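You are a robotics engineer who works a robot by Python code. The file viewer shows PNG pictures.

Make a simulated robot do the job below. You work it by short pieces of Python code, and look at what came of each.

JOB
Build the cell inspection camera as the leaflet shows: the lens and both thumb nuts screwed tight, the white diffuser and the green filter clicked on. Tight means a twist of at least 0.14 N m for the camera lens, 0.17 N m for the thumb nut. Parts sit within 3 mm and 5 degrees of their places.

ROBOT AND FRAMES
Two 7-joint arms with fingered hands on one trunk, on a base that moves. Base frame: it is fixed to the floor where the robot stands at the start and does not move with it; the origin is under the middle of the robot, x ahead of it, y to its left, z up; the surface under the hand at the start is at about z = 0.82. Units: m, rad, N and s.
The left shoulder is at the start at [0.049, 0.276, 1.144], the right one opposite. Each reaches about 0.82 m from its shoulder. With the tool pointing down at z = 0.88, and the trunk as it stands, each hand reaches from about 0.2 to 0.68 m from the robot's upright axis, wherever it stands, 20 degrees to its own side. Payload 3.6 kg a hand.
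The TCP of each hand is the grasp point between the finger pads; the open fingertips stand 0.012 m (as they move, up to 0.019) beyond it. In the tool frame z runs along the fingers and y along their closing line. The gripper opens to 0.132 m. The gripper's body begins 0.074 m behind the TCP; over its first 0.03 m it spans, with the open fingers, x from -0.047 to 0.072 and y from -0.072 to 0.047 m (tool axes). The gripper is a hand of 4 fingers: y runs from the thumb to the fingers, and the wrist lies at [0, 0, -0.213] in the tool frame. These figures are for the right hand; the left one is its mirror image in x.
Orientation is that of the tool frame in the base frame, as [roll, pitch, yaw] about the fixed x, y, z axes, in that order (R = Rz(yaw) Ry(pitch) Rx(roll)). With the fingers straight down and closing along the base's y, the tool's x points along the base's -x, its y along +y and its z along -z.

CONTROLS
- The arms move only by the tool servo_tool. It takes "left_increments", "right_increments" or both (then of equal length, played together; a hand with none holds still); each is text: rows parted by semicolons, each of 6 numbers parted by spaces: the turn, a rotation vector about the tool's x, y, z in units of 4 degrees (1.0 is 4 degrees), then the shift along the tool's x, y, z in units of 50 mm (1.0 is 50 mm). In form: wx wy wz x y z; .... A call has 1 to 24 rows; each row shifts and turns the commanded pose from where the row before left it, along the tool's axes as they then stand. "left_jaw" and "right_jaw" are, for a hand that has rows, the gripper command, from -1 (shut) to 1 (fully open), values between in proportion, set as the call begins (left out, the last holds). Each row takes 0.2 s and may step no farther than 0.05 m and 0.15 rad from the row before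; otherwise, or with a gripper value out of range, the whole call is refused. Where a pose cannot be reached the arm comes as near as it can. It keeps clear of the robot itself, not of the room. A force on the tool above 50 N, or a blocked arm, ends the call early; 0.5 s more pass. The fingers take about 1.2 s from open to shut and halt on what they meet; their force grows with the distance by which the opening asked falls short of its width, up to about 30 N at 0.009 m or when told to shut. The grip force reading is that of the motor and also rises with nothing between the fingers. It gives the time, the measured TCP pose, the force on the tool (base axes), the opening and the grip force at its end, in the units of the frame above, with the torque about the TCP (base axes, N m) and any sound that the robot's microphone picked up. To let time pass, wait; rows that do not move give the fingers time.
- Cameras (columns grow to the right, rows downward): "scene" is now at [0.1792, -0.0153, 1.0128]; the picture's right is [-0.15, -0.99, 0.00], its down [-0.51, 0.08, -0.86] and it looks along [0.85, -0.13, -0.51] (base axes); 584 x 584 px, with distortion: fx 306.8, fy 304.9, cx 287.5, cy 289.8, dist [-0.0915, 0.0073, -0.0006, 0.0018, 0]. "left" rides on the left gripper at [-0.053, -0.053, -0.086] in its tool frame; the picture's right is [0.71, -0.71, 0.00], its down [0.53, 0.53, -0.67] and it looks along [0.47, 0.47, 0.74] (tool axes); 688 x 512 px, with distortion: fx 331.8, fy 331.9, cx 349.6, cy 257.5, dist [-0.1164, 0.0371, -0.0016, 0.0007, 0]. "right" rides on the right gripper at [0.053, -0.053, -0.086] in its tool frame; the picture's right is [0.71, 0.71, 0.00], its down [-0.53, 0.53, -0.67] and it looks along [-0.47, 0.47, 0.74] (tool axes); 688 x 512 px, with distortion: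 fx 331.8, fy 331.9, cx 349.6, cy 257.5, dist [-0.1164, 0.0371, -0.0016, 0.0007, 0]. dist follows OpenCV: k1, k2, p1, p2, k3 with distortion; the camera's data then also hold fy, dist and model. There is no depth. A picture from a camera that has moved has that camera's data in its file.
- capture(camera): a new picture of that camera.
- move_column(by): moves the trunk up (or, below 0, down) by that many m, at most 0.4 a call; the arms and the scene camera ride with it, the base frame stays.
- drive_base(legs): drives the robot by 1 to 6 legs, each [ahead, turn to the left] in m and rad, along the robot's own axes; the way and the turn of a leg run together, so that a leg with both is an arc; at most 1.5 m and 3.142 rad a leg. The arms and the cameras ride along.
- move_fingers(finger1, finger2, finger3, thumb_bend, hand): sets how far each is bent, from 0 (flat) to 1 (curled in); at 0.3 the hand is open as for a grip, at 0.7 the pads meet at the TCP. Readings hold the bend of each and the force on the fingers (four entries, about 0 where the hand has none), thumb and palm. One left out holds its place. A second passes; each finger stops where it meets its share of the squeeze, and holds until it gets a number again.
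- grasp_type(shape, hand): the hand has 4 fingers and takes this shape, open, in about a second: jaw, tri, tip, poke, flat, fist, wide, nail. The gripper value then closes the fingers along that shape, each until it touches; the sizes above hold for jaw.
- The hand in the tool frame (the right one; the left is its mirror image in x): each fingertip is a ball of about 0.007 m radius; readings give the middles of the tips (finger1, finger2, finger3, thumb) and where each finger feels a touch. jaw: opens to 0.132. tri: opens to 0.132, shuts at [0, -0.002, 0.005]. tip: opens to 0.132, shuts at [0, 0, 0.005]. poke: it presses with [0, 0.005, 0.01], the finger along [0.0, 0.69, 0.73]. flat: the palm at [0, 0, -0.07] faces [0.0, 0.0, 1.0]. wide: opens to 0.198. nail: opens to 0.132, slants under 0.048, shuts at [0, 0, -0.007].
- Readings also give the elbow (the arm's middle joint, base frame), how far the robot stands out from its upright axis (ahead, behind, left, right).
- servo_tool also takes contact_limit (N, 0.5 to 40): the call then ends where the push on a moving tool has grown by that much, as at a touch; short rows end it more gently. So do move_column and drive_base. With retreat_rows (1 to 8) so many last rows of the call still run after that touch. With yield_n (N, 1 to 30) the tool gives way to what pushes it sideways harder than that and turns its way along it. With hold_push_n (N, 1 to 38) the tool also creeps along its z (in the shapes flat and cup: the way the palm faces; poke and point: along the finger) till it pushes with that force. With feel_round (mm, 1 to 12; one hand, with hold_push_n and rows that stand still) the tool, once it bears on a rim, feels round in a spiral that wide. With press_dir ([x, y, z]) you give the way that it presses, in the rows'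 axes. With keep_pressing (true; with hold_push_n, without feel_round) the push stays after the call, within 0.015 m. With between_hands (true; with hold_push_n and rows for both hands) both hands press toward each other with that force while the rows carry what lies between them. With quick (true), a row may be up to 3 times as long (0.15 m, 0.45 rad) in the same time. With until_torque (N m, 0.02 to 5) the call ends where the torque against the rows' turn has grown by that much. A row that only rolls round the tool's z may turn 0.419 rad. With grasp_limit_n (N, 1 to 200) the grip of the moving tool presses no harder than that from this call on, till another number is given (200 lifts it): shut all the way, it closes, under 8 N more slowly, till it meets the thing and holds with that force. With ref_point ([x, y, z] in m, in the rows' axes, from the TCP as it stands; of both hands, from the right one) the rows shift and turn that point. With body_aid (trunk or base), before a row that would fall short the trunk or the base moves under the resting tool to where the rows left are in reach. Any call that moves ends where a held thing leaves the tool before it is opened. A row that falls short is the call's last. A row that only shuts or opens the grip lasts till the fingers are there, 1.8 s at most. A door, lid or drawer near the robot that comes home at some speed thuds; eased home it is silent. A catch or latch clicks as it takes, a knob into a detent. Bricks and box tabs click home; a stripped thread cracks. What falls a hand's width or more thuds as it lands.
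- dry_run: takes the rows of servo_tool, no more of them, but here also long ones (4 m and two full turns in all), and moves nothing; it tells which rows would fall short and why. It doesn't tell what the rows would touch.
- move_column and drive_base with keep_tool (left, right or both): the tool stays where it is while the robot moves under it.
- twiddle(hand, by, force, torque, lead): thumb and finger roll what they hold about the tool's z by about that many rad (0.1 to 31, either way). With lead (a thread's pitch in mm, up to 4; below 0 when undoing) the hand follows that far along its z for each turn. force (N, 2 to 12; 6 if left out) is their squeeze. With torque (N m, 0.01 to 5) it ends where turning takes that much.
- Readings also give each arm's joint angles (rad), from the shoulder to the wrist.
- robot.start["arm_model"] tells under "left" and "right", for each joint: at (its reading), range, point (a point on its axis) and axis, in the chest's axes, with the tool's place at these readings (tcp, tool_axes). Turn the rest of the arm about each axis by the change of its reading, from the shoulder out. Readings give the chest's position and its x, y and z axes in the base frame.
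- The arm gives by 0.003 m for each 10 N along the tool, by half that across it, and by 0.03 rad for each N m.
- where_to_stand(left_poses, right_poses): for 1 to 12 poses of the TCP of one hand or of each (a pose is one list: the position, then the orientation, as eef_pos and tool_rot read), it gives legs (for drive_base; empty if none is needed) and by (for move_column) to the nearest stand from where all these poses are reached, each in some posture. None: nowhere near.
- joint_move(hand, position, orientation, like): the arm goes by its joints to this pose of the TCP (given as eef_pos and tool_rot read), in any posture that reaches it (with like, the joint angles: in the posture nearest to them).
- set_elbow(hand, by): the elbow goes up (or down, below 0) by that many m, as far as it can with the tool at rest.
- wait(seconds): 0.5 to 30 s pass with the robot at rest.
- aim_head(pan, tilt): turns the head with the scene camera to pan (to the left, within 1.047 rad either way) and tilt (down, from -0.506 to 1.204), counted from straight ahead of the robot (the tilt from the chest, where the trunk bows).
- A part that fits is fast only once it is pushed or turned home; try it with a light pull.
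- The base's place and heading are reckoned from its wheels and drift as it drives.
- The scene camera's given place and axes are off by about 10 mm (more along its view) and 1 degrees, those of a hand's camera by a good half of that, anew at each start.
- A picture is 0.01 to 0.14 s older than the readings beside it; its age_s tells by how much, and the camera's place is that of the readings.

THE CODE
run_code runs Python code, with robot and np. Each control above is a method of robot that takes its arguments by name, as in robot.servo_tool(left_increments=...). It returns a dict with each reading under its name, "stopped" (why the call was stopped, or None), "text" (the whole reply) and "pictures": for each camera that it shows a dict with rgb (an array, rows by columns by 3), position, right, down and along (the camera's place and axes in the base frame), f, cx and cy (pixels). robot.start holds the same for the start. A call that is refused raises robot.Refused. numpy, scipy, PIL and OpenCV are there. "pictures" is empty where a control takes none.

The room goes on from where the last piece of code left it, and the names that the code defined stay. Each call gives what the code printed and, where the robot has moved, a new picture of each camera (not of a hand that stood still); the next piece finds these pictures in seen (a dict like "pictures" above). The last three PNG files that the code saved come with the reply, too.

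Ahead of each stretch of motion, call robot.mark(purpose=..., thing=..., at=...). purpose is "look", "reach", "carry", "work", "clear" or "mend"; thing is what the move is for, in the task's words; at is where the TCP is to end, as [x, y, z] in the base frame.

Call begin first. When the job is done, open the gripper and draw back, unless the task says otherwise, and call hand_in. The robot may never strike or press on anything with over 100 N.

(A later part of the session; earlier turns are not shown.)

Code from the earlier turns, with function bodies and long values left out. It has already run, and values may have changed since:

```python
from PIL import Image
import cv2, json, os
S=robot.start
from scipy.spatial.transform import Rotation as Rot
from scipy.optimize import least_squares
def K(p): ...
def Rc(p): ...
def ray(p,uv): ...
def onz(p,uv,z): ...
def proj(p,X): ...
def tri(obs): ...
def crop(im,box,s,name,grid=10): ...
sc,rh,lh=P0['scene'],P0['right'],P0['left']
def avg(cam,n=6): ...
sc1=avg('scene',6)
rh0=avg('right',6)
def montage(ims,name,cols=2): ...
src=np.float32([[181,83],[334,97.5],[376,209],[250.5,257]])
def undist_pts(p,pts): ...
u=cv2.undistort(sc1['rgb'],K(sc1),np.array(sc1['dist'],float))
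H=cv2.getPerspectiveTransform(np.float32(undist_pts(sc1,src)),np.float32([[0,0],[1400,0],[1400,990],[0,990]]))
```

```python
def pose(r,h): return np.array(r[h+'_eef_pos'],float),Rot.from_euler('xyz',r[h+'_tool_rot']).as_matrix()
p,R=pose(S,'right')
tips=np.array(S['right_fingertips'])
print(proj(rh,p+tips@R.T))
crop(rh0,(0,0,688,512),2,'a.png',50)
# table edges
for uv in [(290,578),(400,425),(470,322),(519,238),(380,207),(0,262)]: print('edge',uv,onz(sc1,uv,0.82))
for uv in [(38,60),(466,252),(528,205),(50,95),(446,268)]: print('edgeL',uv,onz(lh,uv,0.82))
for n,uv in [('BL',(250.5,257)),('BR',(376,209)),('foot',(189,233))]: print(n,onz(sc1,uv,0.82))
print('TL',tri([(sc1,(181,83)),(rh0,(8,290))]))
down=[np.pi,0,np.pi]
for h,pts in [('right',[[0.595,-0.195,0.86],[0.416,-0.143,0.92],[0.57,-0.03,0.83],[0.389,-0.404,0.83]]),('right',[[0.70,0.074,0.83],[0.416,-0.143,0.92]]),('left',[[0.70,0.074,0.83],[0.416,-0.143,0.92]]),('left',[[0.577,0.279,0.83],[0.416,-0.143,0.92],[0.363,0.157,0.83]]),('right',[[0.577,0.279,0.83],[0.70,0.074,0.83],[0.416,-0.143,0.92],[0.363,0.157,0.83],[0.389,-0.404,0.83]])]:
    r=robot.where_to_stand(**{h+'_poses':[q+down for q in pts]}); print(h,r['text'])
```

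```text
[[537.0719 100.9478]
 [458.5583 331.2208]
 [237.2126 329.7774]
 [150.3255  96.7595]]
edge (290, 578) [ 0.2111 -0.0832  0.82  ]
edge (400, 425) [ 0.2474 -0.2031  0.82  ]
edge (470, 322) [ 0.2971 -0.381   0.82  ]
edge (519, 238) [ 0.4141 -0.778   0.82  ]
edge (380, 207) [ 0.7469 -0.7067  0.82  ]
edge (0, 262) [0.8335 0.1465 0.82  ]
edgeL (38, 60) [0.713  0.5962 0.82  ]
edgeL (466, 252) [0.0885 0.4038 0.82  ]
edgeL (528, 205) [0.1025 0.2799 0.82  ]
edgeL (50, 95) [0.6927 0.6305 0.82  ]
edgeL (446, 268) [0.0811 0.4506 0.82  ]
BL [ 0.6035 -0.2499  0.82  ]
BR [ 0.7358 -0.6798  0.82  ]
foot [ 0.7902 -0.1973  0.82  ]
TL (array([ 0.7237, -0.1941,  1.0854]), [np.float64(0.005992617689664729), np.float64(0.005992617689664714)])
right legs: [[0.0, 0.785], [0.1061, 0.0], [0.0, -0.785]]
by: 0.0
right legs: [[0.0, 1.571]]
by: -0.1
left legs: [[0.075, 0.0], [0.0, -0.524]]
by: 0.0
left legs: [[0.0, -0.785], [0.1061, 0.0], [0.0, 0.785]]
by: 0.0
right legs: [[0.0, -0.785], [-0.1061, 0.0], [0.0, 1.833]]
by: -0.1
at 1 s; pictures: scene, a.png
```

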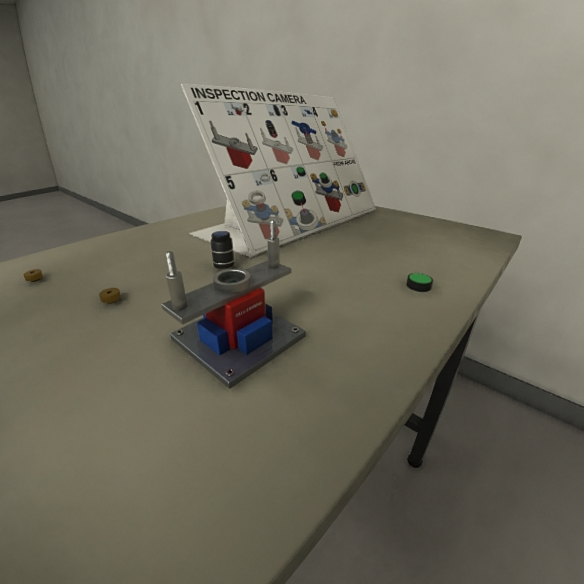

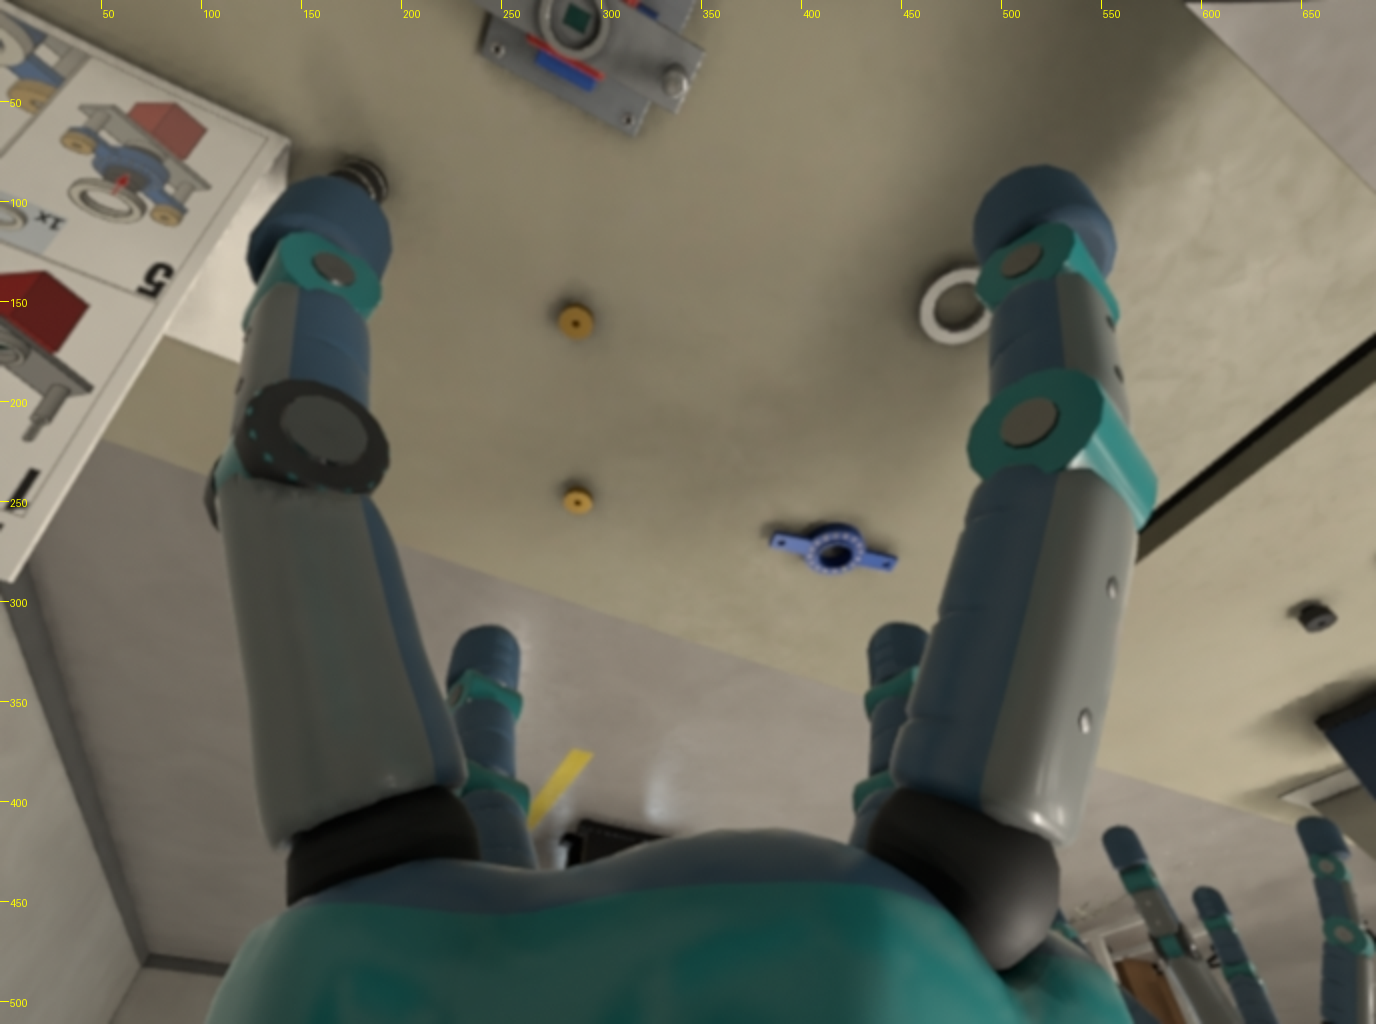

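```python
AM=S['arm_model']
def fk(h,q,st=None,allpts=False):
    st=st or S; m=AM[h]
    T=np.eye(4); pts=[]
    for i in range(7):
        a=np.array(m['axis'][i]);a/=np.linalg.norm(a);pt=np.array(m['point'][i])
        pts.append(T[:3,:3]@pt+T[:3,3])
        Ri=Rot.from_rotvec(a*(q[i]-m['at'][i])).as_matrix()
        Ti=np.eye(4);Ti[:3,:3]=Ri;Ti[:3,3]=pt-Ri@pt
        T=T@Ti
    p=T[:3,:3]@np.array(m['tcp'])+T[:3,3]; R=T[:3,:3]@np.array(m['tool_axes']).T
    C=np.array(st['chest axes']).T; c=np.array(st['chest position'])
    if allpts: return np.array(pts)@C.T+c
    return C@p+c,C@R
print(fk('right',S['right_joint angles']),pose(S,'right'))
print(fk('right',S['right_joint angles'],allpts=True))
def Rdown(yaw): return Rot.from_euler('z',yaw).as_matrix()@np.diag([-1.,1,-1])   # yaw 0 = start orientation
def ik(h,p,R,q0=None,st=None):
    m=AM[h]; rg=np.array(m['range']); q0=np.clip(q0 if q0 is not None else m['at'],rg[:,0]+.02,rg[:,1]-.02)
    def f(q):
        a,b=fk(h,q,st); return np.r_[a-p,0.2*Rot.from_matrix(b@R.T).as_rotvec(),0.0005*(q-q0)]
    s=least_squares(f,q0,bounds=(rg[:,0],rg[:,1])); return s.x,np.linalg.norm(s.fun[:6])
for h,n,q in [('right','lens',[0.595,-0.195,0.86]),('right','mount',[0.416,-0.143,0.92]),('right','nutA',[0.57,-0.03,0.83]),('right','filter',[0.389,-0.404,0.83]),('right','nutB',[0.70,0.074,0.83]),('left','nutB',[0.70,0.074,0.83]),('left','nutA',[0.57,-0.03,0.83]),('left','bridge',[0.577,0.279,0.83]),('left','mount',[0.416,-0.143,0.92]),('left','postR',[0.433,-0.195,0.93]),('left','diff',[0.363,0.157,0.83]),('right','diff',[0.363,0.157,0.83])]:
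    print(h,n,ik(h,np.array(q),Rdown(0)))
def rows_to(p0,R0,way):
    out=[]
    for p1,R1 in way:
        w=Rot.from_matrix(R0.T@R1).as_rotvec()/np.radians(4); d=R0.T@(np.array(p1)-p0)/0.05
        out.append(' '.join('%.5f'%x for x in np.r_[w,d])); p0,R0=np.array(p1),R1
    return '; '.join(out)
for h,q in [('right',[0.595,-0.195,0.86]),('right',[0.57,-0.03,0.83]),('right',[0.389,-0.404,0.83]),('left',[0.70,0.074,0.83]),('left',[0.577,0.279,0.83]),('left',[0.416,-0.143,0.92])]:
    p,R=pose(S,h)
    print(h,q,robot.dry_run(**{h+'_increments':rows_to(p,R,[(np.array(q)+[0,0,0.1],Rdown(0)),(q,Rdown(0))])})['text'])
```

```text
(array([ 0.4132, -0.0618,  1.1869]), array([[-0.9999, -0.0004, -0.0001],
       [-0.0003,  1.    ,  0.0011],
       [ 0.0001,  0.0012, -0.9999]])) (array([ 0.4146, -0.0617,  1.1855]), array([[-1.    ,  0.0004, -0.001 ],
       [ 0.0004,  1.    , -0.0006],
       [ 0.001 , -0.0006, -1.    ]]))
[[ 0.0276 -0.2145  1.1234]
 [ 0.0476 -0.2747  1.148 ]
 [ 0.1334 -0.2927  1.1808]
 [ 0.3351 -0.3078  1.2683]
 [ 0.3779 -0.2356  1.3162]
 [ 0.4133 -0.062   1.3998]
 [ 0.4132 -0.062   1.3447]]
right lens (array([ 1.3994,  0.5828, -1.2662,  0.9792,  1.5034, -1.4731, -0.9084]), np.float64(2.2214593558278475e-06))
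right mount (array([ 1.3575,  0.8201, -1.1539,  1.9211,  1.5243, -1.6215, -0.2105]), np.float64(1.7188186635391197e-06))
right nutA (array([ 1.4836,  0.1562, -1.3283,  0.6767,  1.499 , -1.4193, -0.7722]), np.float64(5.474008100022492e-06))
right filter (array([ 1.0477,  1.4897, -1.3106,  1.9897,  1.4984, -1.2035, -0.8212]), np.float64(3.3507530186559747e-06))
right nutB (array([ 1.5752, -0.1141, -1.479 ,  0.194 ,  1.6701, -1.0476, -0.9622]), np.float64(0.10140474478514182))
left nutB (array([ 1.5325,  0.0705, -1.515 ,  0.1943, -1.4037,  1.1788, -1.1617]), np.float64(0.060513391660969244))
left nutA (array([ 1.585 , -0.1498, -1.4566,  0.1949, -1.4585,  1.3686, -0.9367]), np.float64(0.007111931856123722))
left bridge (array([ 1.2862,  0.7823, -1.2699,  1.1323, -1.6427,  1.4081, -0.9731]), np.float64(1.606542343721828e-06))
left mount (array([ 1.7202, -0.0553, -1.2894,  0.976 , -1.554 ,  1.5372, -0.2122]), np.float64(2.9332203153133554e-06))
left postR (array([ 1.9305, -0.4014, -1.542 ,  0.2554, -1.1704,  1.4963, -0.5654]), np.float64(0.0035107269060025022))
left diff (array([ 1.1506,  0.8355, -1.2426,  2.0934, -1.8445,  1.5308, -0.103 ]), np.float64(2.5210423515654636e-06))
right diff (array([ 1.5614, -0.1352, -1.3905,  1.0798,  1.4563, -1.4274, -0.0585]), np.float64(1.466051253044385e-06))
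right [0.595, -0.195, 0.86] every row is in reach
right fingertips at the last pose, as now bent (base frame): [[0.522, -0.195, 0.856], [0.594, -0.123, 0.856], [0.666, -0.194, 0.856], [0.594, -0.268, 0.856]]
right [0.57, -0.03, 0.83] every row is in reach
right fingertips at the last pose, as now bent (base frame): [[0.497, -0.03, 0.826], [0.569, 0.042, 0.826], [0.641, -0.029, 0.826], [0.569, -0.103, 0.826]]
right [0.389, -0.404, 0.83] every row is in reach
right fingertips at the last pose, as now bent (base frame): [[0.316, -0.404, 0.826], [0.388, -0.332, 0.826], [0.46, -0.404, 0.826], [0.388, -0.477, 0.826]]
left [0.7, 0.074, 0.83] left hand would fall short: row 1, 2 (row 1: the arm is stretched; short by 0.11 m and 0.0 rad; no clear posture reaches the last pose from here; it does with the base 0.2 m ahead and 0.0 to the left; with body_aid the robot looks for a place from which the rows are in reach)
left fingertips at the last pose, as now bent (base frame): [[0.773, 0.073, 0.827], [0.7, 0.146, 0.827], [0.627, 0.073, 0.826], [0.7, 0.0, 0.826]]
left [0.577, 0.279, 0.83] every row is in reach
left fingertips at the last pose, as now bent (base frame): [[0.65, 0.278, 0.826], [0.577, 0.351, 0.826], [0.504, 0.278, 0.826], [0.577, 0.205, 0.826]]
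left [0.416, -0.143, 0.92] left hand would fall short: row 1, 2 (row 1: the arm would meet the other arm; short by 0.187 m and 0.0 rad; no clear posture reaches the last pose from here; it does with the base 0.1 m ahead and 0.0 to the left and the trunk moved by -0.15; it does with the tool turned by [-0.262, 0.0, 0.0] rad about the base axes; with body_aid the robot looks for a place from which the rows are in reach)
left fingertips at the last pose, as now bent (base frame): [[0.488, -0.144, 0.916], [0.415, -0.071, 0.916], [0.342, -0.144, 0.916], [0.415, -0.217, 0.916]]
at 1 s; pictures: scene
```

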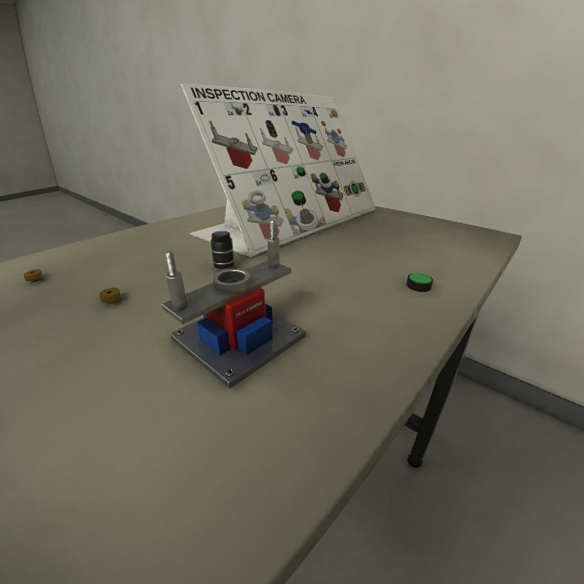

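```python
from scipy.spatial.transform import Slerp
from scipy.interpolate import splprep, splev
ST={'r':S}
def upd(r):
    if 'right_eef_pos' in r: ST['r']=r
    return r
def cur(h): return pose(ST['r'],h)
def brief(r,h):
    print('t',r.get('t'),'stopped:',r['stopped'])
    for k in ['eef_pos','tool_rot','force','ft_torque','opening','grip_force','finger forces','fingertips','joint angles']:
        print('  ',k,r.get(h+'_'+k))
    known=('left_','right_','t:','trunk travel','robot x','stands out','chest','head pan')
    for l in r['text'].split('\n'):
        if not l.startswith(known): print('  >>',l)
    print('   base',r.get('robot x, y, heading'),'chest',r.get('chest position'))
def path(p0,R0,pts,R1=None,step=0.035,rstep=0.12,nmin=2,rot_end=1.0,n=None):
    P=np.array([p0]+[np.array(q,float) for q in pts]); R1=R0 if R1 is None else R1
    # rounded polyline (Chaikin)
    for _ in range(4):
        if len(P)>2:
            Q=[P[0]]
            for i in range(len(P)-1):
                if i>0: Q.append(.75*P[i]+.25*P[i+1])
                if i<len(P)-2: Q.append(.25*P[i]+.75*P[i+1])
            Q.append(P[-1]); P=np.array(Q)
    s=np.r_[0,np.cumsum(np.linalg.norm(np.diff(P,axis=0),axis=1))]; L=s[-1]
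    w=Rot.from_matrix(R0.T@R1).as_rotvec(); A=np.linalg.norm(w)
    n=n or int(max(nmin,np.ceil(1.3*L/step),np.ceil(1.3*A/rstep/rot_end)))
    u=np.arange(1,n+1)/n; e=0.4*u+0.6*(3*u**2-2*u**3)
    way=[]
    for a in e:
        p=np.array([np.interp(a*L,s,P[:,k]) for k in range(3)]) if L>1e-9 else P[-1]
        way.append((p,R0@Rot.from_rotvec(w*min(1,a/rot_end)).as_matrix()))
    return way
def jaw(op): return float(np.clip(op/0.066-1,-1,1))
def go(h,pts,R1=None,op=None,dry=False,quiet=False,step=0.035,rstep=0.12,rot_end=1.0,n=None,nmin=2,**kw):
    p0,R0=cur(h); way=path(p0,R0,pts,R1,step,rstep,nmin,rot_end,n)
    a={h+'_increments':rows_to(p0,R0,way)}
    if dry: print(len(way),robot.dry_run(**a)['text']); return
    if op is not None: a[h+'_jaw']=jaw(op)
    r=upd(robot.servo_tool(**a,**kw))
    if not quiet: brief(r,h); print('   err mm',(np.array(r[h+'_eef_pos'])-way[-1][0])*1000,'deg',np.degrees(Rot.from_matrix(cur(h)[1]@way[-1][1].T).as_rotvec()))
    return r
PIC={}
def snap(name,cam,n=4):
    rs=[robot.capture(camera=cam) for i in range(n)]
    ps=[r['pictures'][cam] for r in rs]
    p=dict(ps[-1]); p['rgb']=np.mean([q['rgb'].astype(float) for q in ps],0).round().astype(np.uint8)
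    p['cam']=cam; p['st']={k:v for k,v in ST['r'].items() if k not in('pictures',)}; PIC[name]=p; return p
for n,p_,c in [('s0',sc,'scene'),('s1',sc1,'scene'),('r0',rh0,'right'),('l0',lh,'left')]:
    p_['cam']=c; p_['st']=S; PIC[n]=p_
print(robot.capture(camera='right').keys())
robot.mark(purpose='reach',thing='camera lens',at=[0.595,-0.195,0.865])
r=upd(robot.grasp_type(shape='tip',hand='right')); brief(r,'right')
snap('r1','right')
r=go('right',[[0.535,-0.185,1.03]],Rdown(0.3),op=0.062)
snap('r2','right');snap('s2','scene')
```

```text
dict_keys(['stopped', 'text', 'taken', 'pictures'])
t 2.2 stopped: None
   eef_pos [0.4146, -0.0615, 1.1851]
   tool_rot [-3.141, -0.001, -3.142]
   force [-0.2, 0.3, -0.4]
   ft_torque [0.01, -0.08, -0.03]
   opening 0.132
   grip_force 0.1
   finger forces [0.0, 0.0, 0.1, 0.1, 0.0, 0.0]
   fingertips [[0.0918, -0.0002, -0.0043], [0.0007, 0.0725, 0.0043], [-0.0922, -0.0006, -0.0049], [0.0003, -0.0733, 0.0047]]
   joint angles [1.902, 0.6, -0.939, 1.426, 1.899, -2.011, -0.201]
   base [-0.0007, -0.0034, 0.001] chest [0.0087, 0.0001, 1.1226]
t 4.6 stopped: None
   eef_pos [0.5345, -0.1856, 1.03]
   tool_rot [-3.137, 0.0, -2.84]
   force [-0.3, 0.6, -0.6]
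   ft_torque [0.0, -0.01, -0.01]
   opening 0.061
   grip_force 0.0
   finger forces [0.1, 0.0, 0.1, 0.0, 0.0, 0.1]
   fingertips [[0.0949, 0.0, -0.008], [-0.0003, 0.0365, 0.0056], [-0.0948, -0.0002, -0.0086], [0.0002, -0.0371, 0.0046]]
   joint angles [1.691, 0.831, -1.297, 1.361, 1.77, -1.665, -0.979]
  >> right joints allow a turn about the tool's z of: [4.014, -1.92]
   base [-0.0007, -0.0034, 0.001] chest [0.0089, 0.0014, 1.1211]
   err mm [-0.5 -0.6  0. ] deg [-0.2513 -0.078   0.0913]
at 5 s; pictures: scene, right
```

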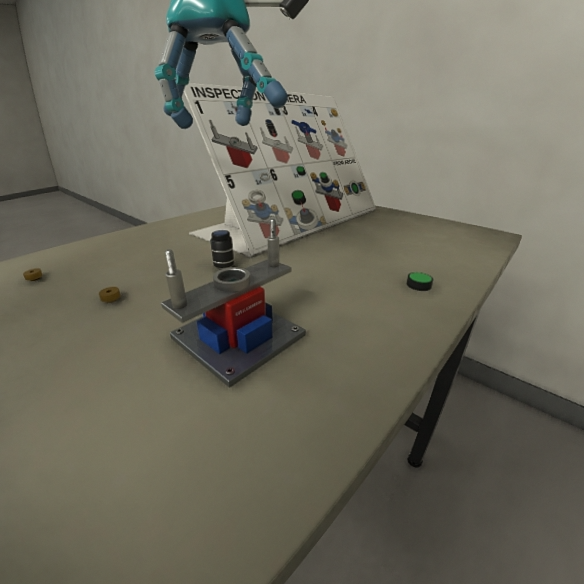

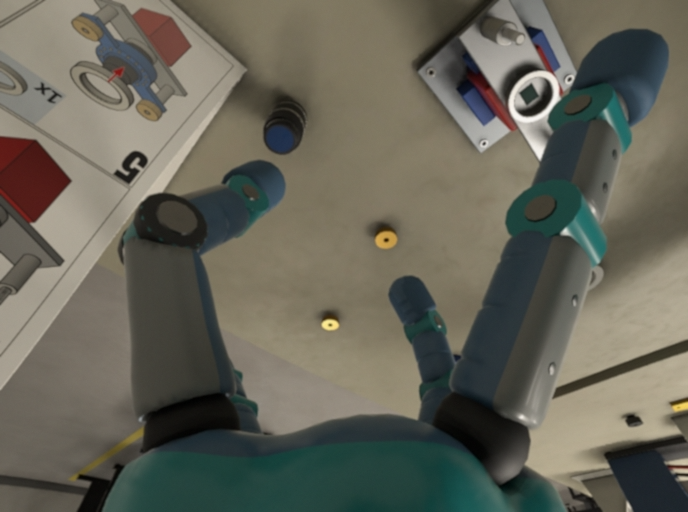

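```python
r2=PIC['r2'];s2=PIC['s2']
crop(r2,(410,0,590,170),6.5,'a.png')
montage([crop(r2,(225,55,325,160),6,None),crop(r2,(310,215,410,340),5,None),crop(s2,(145,0,315,135),4,None),crop(r2,(225,150,305,230),8,None)],'b.png')
crop(r2,(0,0,260,260),4.5,'c.png',20)
```

```text
at 5 s; pictures: a.png, b.png, c.png
```

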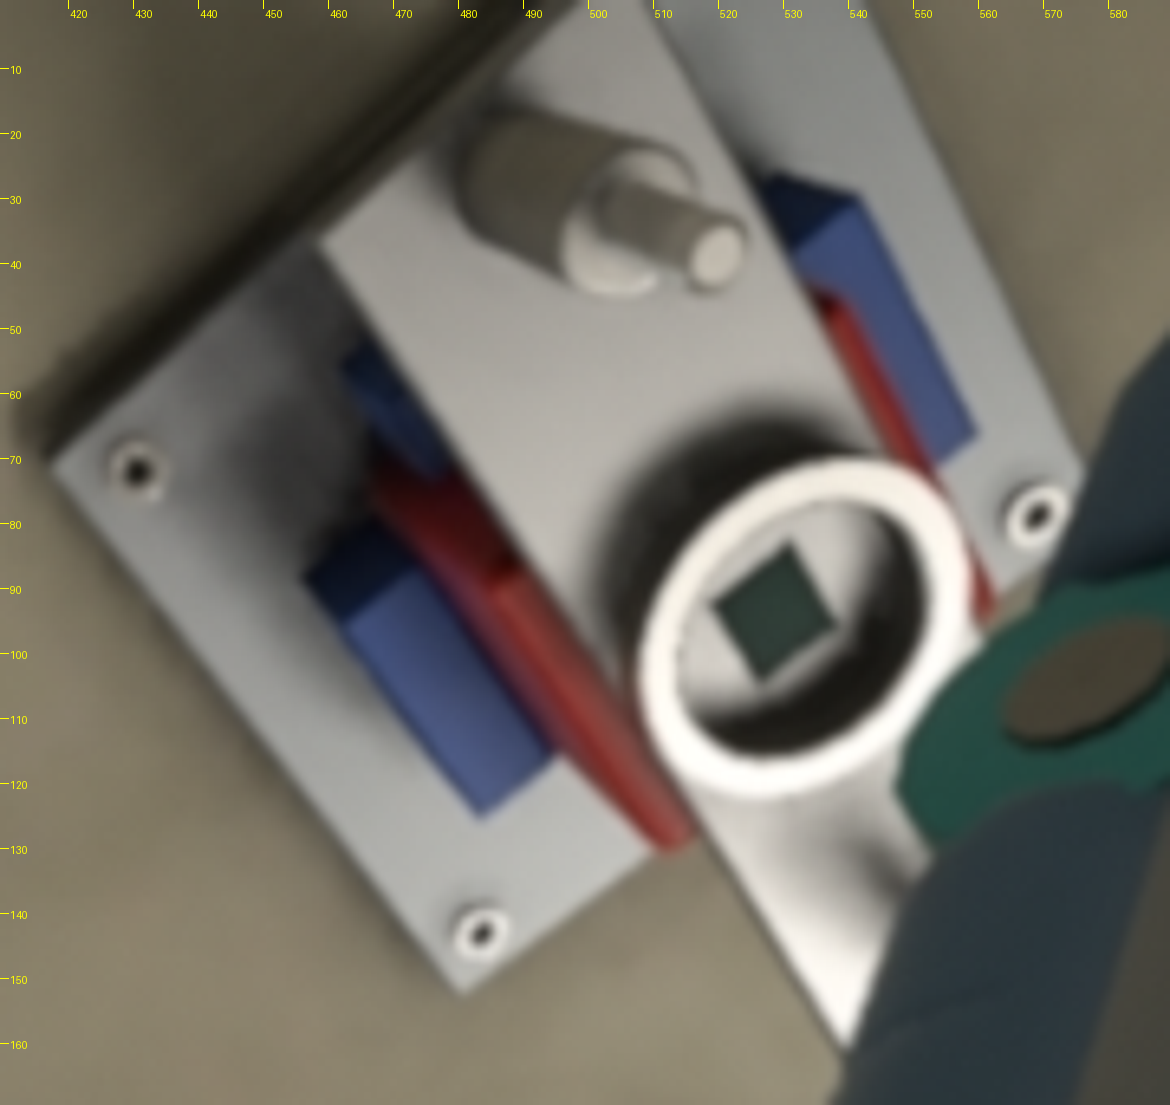

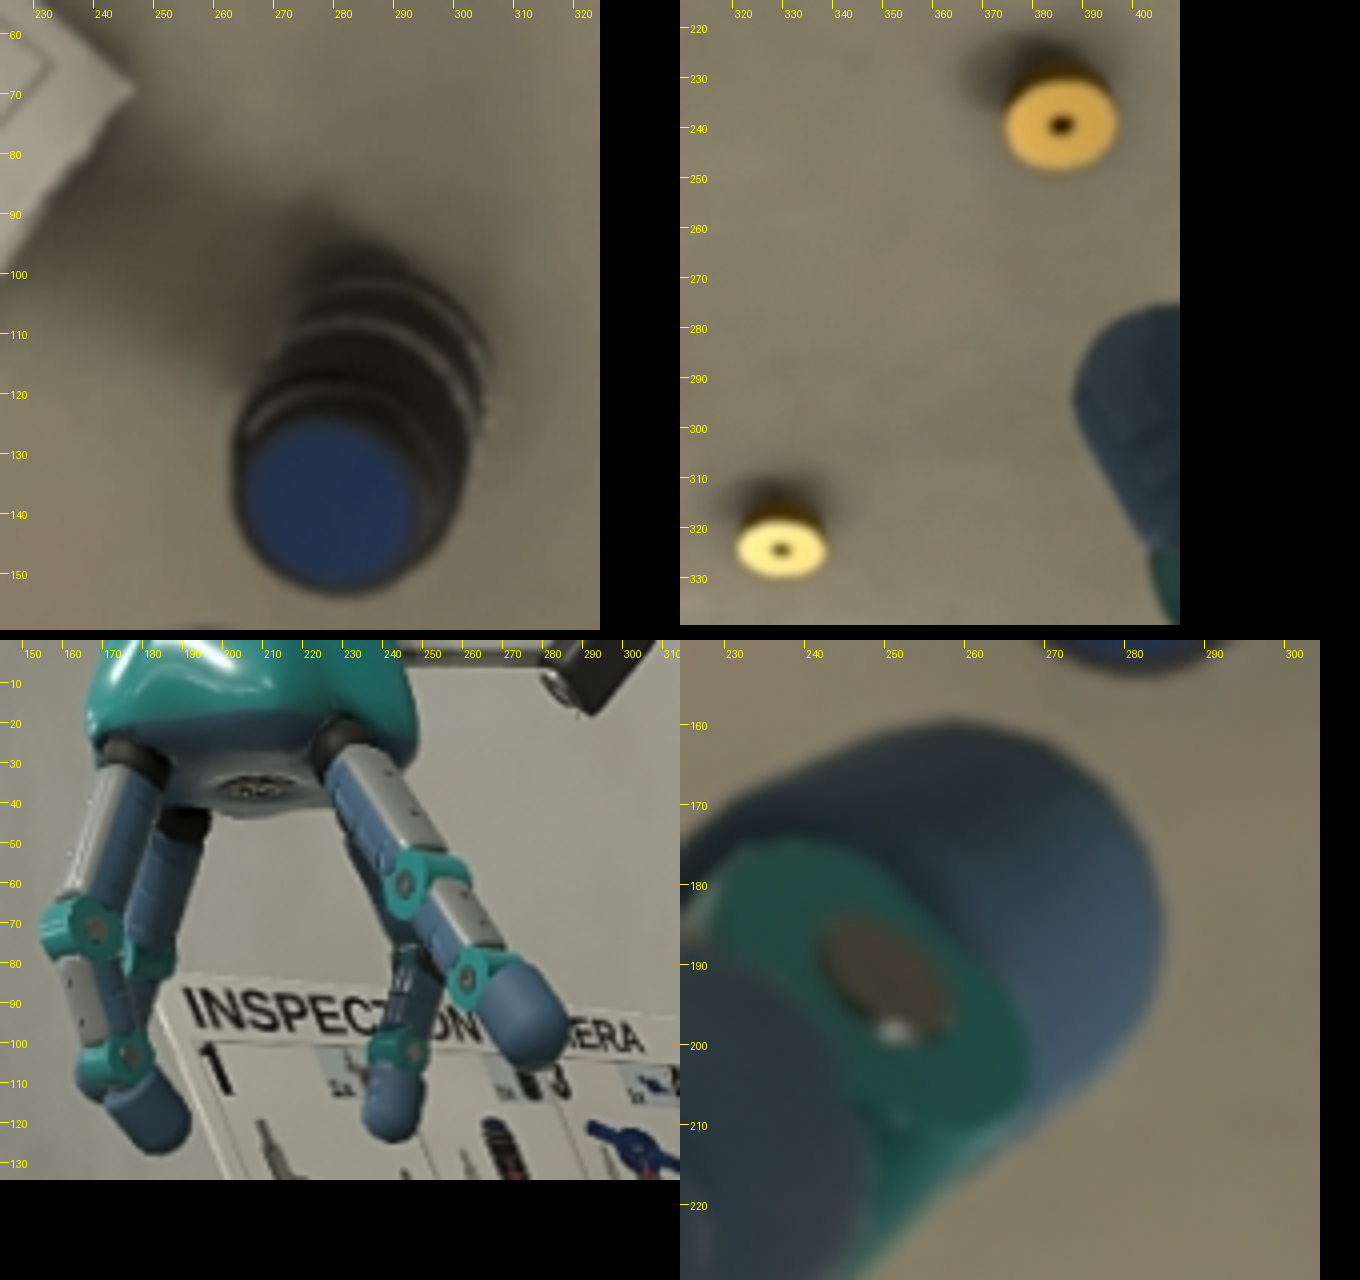

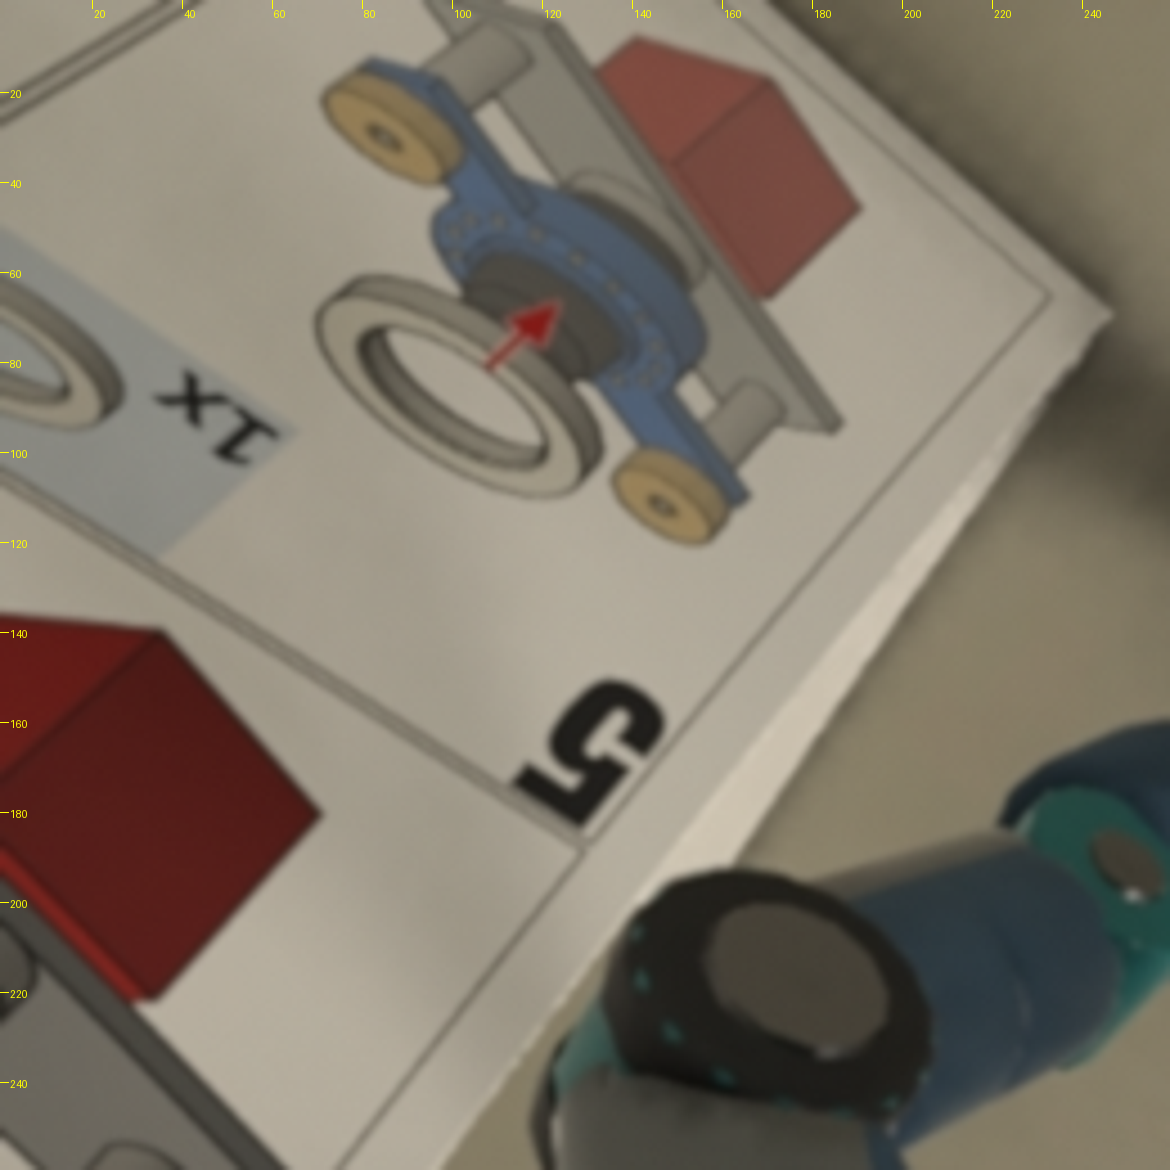

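```python
OBS={}
def ob(name,**kw):
    OBS.setdefault(name,{}).update(kw)
ob('sFL',s0=(322.8,308.8),s1=(179.0,331.3),r0=(313.6,59.75),r2=(483.7,143.2))
ob('sNL',s0=(372.0,359.4),s1=(229.3,371.3),r2=(569.0,78.9))
ob('sNR',s0=(442.8,332.7),s1=(294.8,328.8))
ob('sFR',r0=(248.1,24.1),r2=(430.7,72.0))
ob('tR',r2=(519.7,38.4),s1=(272.0,220.5))
ob('tL',s0=(342.3,230.3),s1=(169.2,251.7),r0=(337.7,43))
ob('mount',s0=(391.0,266.0),s1=(231.3,277.0),r2=(533.2,96.3))
ob('pNL',s0=(340.0,297.7),s1=(182.0,318.2),r0=(352.2,26.1))
ob('pFL',s0=(319.3,279.3),s1=(161.0,303.8),r0=(338.0,56.7))
ob('nutA',s0=(257.9,258.5),s1=(108.7,291.7),r0=(287.2,161.2),r2=(385.7,239.5))
ob('nutB',s0=(192.7,229.7),s1=(31.9,271.7),r0=(288.2,250.8),r2=(329.7,324.5))
ob('lens',s0=(369.3,219.2),s1=(219.7,233.2),r2=(279.8,137.8))
ob('lf',s0=(397.3,242.7),s1=(255.3,250.0),r2=(233.3,65.5))
ob('bhR',s0=(70.4,259.4),r0=(390.2,271.1))
CAL={c:np.zeros(6) for c in('scene','right','left')}
def cc(p,cal=None):
    if isinstance(p,str): p=PIC[p]
    x=(cal or CAL)[p['cam']]; R=Rc(p); R2=R@Rot.from_rotvec(x[:3]).as_matrix()
    q=dict(p); q['position']=np.array(p['position'])+R@x[3:]; q['right'],q['down'],q['along']=R2.T; return q
from scipy.ndimage import map_coordinates, gaussian_filter
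def edge_pts(im,c,r0,r1,angs,chan):
    f=gaussian_filter(chan(im.astype(float)),0.7); out=[]
    for a in np.radians(angs):
        rr=np.arange(r0,r1,0.1); v=map_coordinates(f,[c[1]+rr*np.sin(a),c[0]+rr*np.cos(a)],order=3,mode='nearest')
        g=-np.gradient(v); k=np.argmax(g); out.append((c[0]+rr[k]*np.cos(a),c[1]+rr[k]*np.sin(a)))
    return np.array(out)
blue=lambda a:a[...,2]-a[...,0]
dark=lambda a:-a.mean(-1)
TIP=[]  # (pic, hand, finger index, contour points)
def addtip(n,h,i,c,r0,r1,a0,a1,chan=dark,k=9): TIP.append((n,h,i,edge_pts(PIC[n]['rgb'],c,r0,r1,np.linspace(a0,a1,k),chan)))
addtip('r2','right',3,(260,184.5),18,33,-100,30)
addtip('r2','right',1,(407.5,294.5),12,27,-190,-40)
addtip('r2','right',0,(632,65),25,50,-120,0)
addtip('r0','right',0,(521,112),22,42,-150,-20)
addtip('r0','right',1,(448,326),9,23,-180,-70)
addtip('r0','right',2,(242,329),9,25,-160,-10)
addtip('r0','right',3,(160,118),22,42,-150,-100,k=4)
addtip('r0','right',3,(160,118),22,42,-35,0,k=3)
addtip('s2','right',0,(277.5,98.3),5,12,20,130,blue)
addtip('s2','right',1,(184.5,120.8),4,11,0,130,blue)
addtip('s2','right',3,(242.5,118.0),4,11,20,170,blue)
def tipw(n,h,i):
    st=PIC[n]['st']; p,R=pose(st,h); return p+R@np.array(st[h+'_fingertips'][i])
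def showpts(n,box,s,pts,name=None):
    from PIL import ImageDraw
    I=crop(PIC[n],box,s,None,20 if s<4 else 10); D=ImageDraw.Draw(I)
    for u,v in pts:
        X=(u-box[0]+.5)*s;Y=(v-box[1]+.5)*s; D.ellipse([X-1.5,Y-1.5,X+1.5,Y+1.5],fill=(255,0,0))
    if name: I.save(name)
    return I
PT={}
def BA(verbose=True,wt=0.5):
    names=[k for k in OBS if len(OBS[k])>1]; cams=list(CAL)
    X0=np.array([tri([(cc(n),uv) for n,uv in OBS[k].items()])[0] for k in names])
    used=sorted({n for k in names for n in OBS[k]}|{t[0] for t in TIP})
    # rays in camera axes
    def cray(n,uv):
        p=PIC[n]; m=cv2.undistortPointsIter(np.array(uv,float).reshape(-1,1,2),K(p),np.array(p['dist'],float),None,None,(3,100,1e-10)).reshape(-1,2); return m
    U={(k,n):cray(n,uv)[0] for k in names for n,uv in OBS[k].items()}
    TU=[cray(t[0],t[3]) for t in TIP]; TW=[tipw(*t[:3]) for t in TIP]; RC={n:Rc(PIC[n]) for n in used}
    def f(x,det=False):
        cal={c:x[6*i:6*i+6] for i,c in enumerate(cams)}; rad=x[18]; X=x[19:19+3*len(names)].reshape(-1,3); E=x[19+3*len(names):].reshape(-1,6)
        C={}
        for j,n in enumerate(used):
            y=cal[PIC[n]['cam']]+E[j]; C[n]=(PIC[n]['position']+RC[n]@y[3:],RC[n]@Rot.from_rotvec(y[:3]).as_matrix())
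        res=[];lab=[]
        for k,Xk in zip(names,X):
            for n in OBS[k]:
                o,R=C[n]; c=(Xk-o)@R; e=(c[:2]/c[2]-U[k,n])*PIC[n]['f']; res+=list(e/0.4); lab.append((k,n,e.round(1)))
        for t,u,w in zip(TIP,TU,TW):
            o,R=C[t[0]]; c=(w-o)@R; d=np.c_[u,np.ones(len(u))]; d/=np.linalg.norm(d,axis=1)[:,None]
            e=np.linalg.norm(np.cross(d,c),axis=1)-rad; res+=list(e/0.0005*wt); lab.append((t[:3],(e*1000).round(1)))
        for c in cams:
            s=1 if c=='scene' else .55
            res+=list(cal[c][:3]/(0.012*s))+list(cal[c][3:]/(0.008*s))
        res+=list((E[:,:3]/0.001).ravel())+list((E[:,3:]/0.0003).ravel())
        return lab if det else np.array(res)
    s=least_squares(f,np.r_[np.concatenate([CAL[c] for c in cams]),0.007,X0.ravel(),np.zeros(6*len(used))],x_scale=0.001,loss='soft_l1',f_scale=2)
    for i,c in enumerate(cams): CAL[c]=s.x[6*i:6*i+6]
    sd=np.sqrt(np.diag(np.linalg.inv(s.jac.T@s.jac)))
    for j,k in enumerate(names): PT[k]=s.x[19+3*j:22+3*j]
    print('cost',s.cost,'rad',s.x[18])
    for i,c in enumerate(cams): print(c,np.degrees(CAL[c][:3]),CAL[c][3:]*1000,'sd',sd[6*i+3:6*i+6]*1000)
    for j,k in enumerate(names): print(k,PT[k],(sd[19+3*j:22+3*j]*1000).round(1))
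    if verbose:
        for l in f(s.x,True): print(l)
BA()
montage([showpts('r2',(200,0,688,340),2,np.vstack([t[3] for t in TIP if t[0]=='r2'])),showpts('r0',(100,60,588,400),2,np.vstack([t[3] for t in TIP if t[0]=='r0']))],'a.png',1)
showpts('s2',(145,60,315,135),7,np.vstack([t[3] for t in TIP if t[0]=='s2']),'b.png')
```

```text
cost 66.36316339040926 rad 0.00775317684135428
scene [-0.0932 -0.6195  0.019 ] [ 2.835  -1.0173  5.331 ] sd [0.8769 1.5351 0.9533]
right [-0.029  -0.2724  0.2184] [ 2.15   -0.4141 -9.8763] sd [0.5367 0.5757 0.4393]
left [ 0.  0. -0.] [0. 0. 0.] sd [4.4 4.4 4.4]
sFL [ 0.4421 -0.092   0.8289] [0.8 0.7 0.8]
sNL [ 0.3614 -0.1153  0.8286] [0.9 0.8 0.8]
sNR [ 0.3842 -0.1955  0.8293] [3.  2.4 2.7]
sFR [ 0.4658 -0.1725  0.8297] [0.8 0.8 1.4]
tR [ 0.4294 -0.1967  0.9311] [0.6 0.5 0.8]
tL [ 0.3964 -0.0913  0.9317] [0.7 0.6 0.9]
mount [ 0.4133 -0.1442  0.8896] [0.7 0.7 0.8]
pNL [ 0.3808 -0.0884  0.8815] [0.8 0.7 1. ]
pFL [ 0.4116 -0.0786  0.882 ] [0.8 0.7 0.9]
nutA [ 0.5691 -0.0321  0.8325] [1.  0.8 0.9]
nutB [0.7035 0.0734 0.8336] [1.5 1.1 1.3]
lens [ 0.5893 -0.1948  0.8742] [0.7 0.6 1. ]
lf [ 0.6037 -0.2528  0.8301] [0.9 0.7 1.3]
bhR [0.6084 0.2394 0.8349] [2.  1.7 1.7]
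('sFL', 's0', array([-0.3, -0.1]))
('sFL', 's1', array([ 0.2, -0.2]))
('sFL', 'r0', array([ 0.4, -0.1]))
('sFL', 'r2', array([-0.2, -0.1]))
('sNL', 's0', array([0. , 0.2]))
('sNL', 's1', array([ 0.2, -0.1]))
('sNL', 'r2', array([-0. ,  0.2]))
('sNR', 's0', array([ 0., -0.]))
('sNR', 's1', array([0., 0.]))
('sFR', 'r0', array([-0.,  0.]))
('sFR', 'r2', array([ 0., -0.]))
('tR', 'r2', array([ 0., -0.]))
('tR', 's1', array([-0.1, -0. ]))
('tL', 's0', array([0.9, 0. ]))
('tL', 's1', array([-0.3,  0.1]))
('tL', 'r0', array([0.1, 0.3]))
('mount', 's0', array([-0.5, -0.2]))
('mount', 's1', array([0.1, 0. ]))
('mount', 'r2', array([ 0. , -0.2]))
('pNL', 's0', array([ 0.1, -0.2]))
('pNL', 's1', array([-0.5,  0.3]))
('pNL', 'r0', array([-0.3, -0.4]))
('pFL', 's0', array([-0.2, -0. ]))
('pFL', 's1', array([ 0.1, -0. ]))
('pFL', 'r0', array([-0. , -0.1]))
('nutA', 's0', array([0.2, 0.3]))
('nutA', 's1', array([ 0.1, -0.1]))
('nutA', 'r0', array([0.2, 0.1]))
('nutA', 'r2', array([-0. ,  0.2]))
('nutB', 's0', array([-0.1,  0.2]))
('nutB', 's1', array([0.1, 0. ]))
('nutB', 'r0', array([-0.2, -0. ]))
('nutB', 'r2', array([0.1, 0.3]))
('lens', 's0', array([0.2, 0.3]))
('lens', 's1', array([ 0.4, -0.1]))
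('lens', 'r2', array([0. , 0.3]))
('lf', 's0', array([ 0.2, -0.4]))
('lf', 's1', array([-1.9,  0.4]))
('lf', 'r2', array([-0. , -0.2]))
('bhR', 's0', array([-0., -0.]))
('bhR', 'r0', array([-0., -0.]))
(('r2', 'right', 3), array([ 1.5,  1. ,  0.3, -0.4, -0.9, -1.4, -1.7, -1.8, -1.7]))
(('r2', 'right', 1), array([ 0.3, -0.4, -1.1, -1.4, -1.7, -1.4, -0.7, -0. ,  0.5]))
(('r2', 'right', 0), array([-0.1, -0.5, -0.7, -0.8, -0.9, -0.7, -0.4, -0.2,  0.1]))
(('r0', 'right', 0), array([0.6, 0.7, 0.7, 0.9, 1. , 1. , 1. , 1.1, 1.5]))
(('r0', 'right', 1), array([ 0.6,  0.6,  0.6,  0.6,  0.6,  0.6,  0.4,  0.1, -0.1]))
(('r0', 'right', 2), array([-0.3, -0.6, -0.8, -1. , -0.9, -0.2,  0.2,  0.6,  0.9]))
(('r0', 'right', 3), array([ 0.1, -0.5,  1.1, -0.9]))
(('r0', 'right', 3), array([1.4, 0.5, 0.8]))
(('s2', 'right', 0), array([ 0.1, -0.3, -0.6, -0.7, -0.9, -0.7, -0.7, -0.8, -0.7]))
(('s2', 'right', 1), array([-1.7, -1.5, -1. , -0.3,  0.5,  0.9,  1.9,  2.4,  2.7]))
(('s2', 'right', 3), array([ 2.1,  2.2,  1.6,  1.1,  0.6, -0.2, -0.3, -0.6, -0.6]))
at 5 s; pictures: a.png, b.png
```

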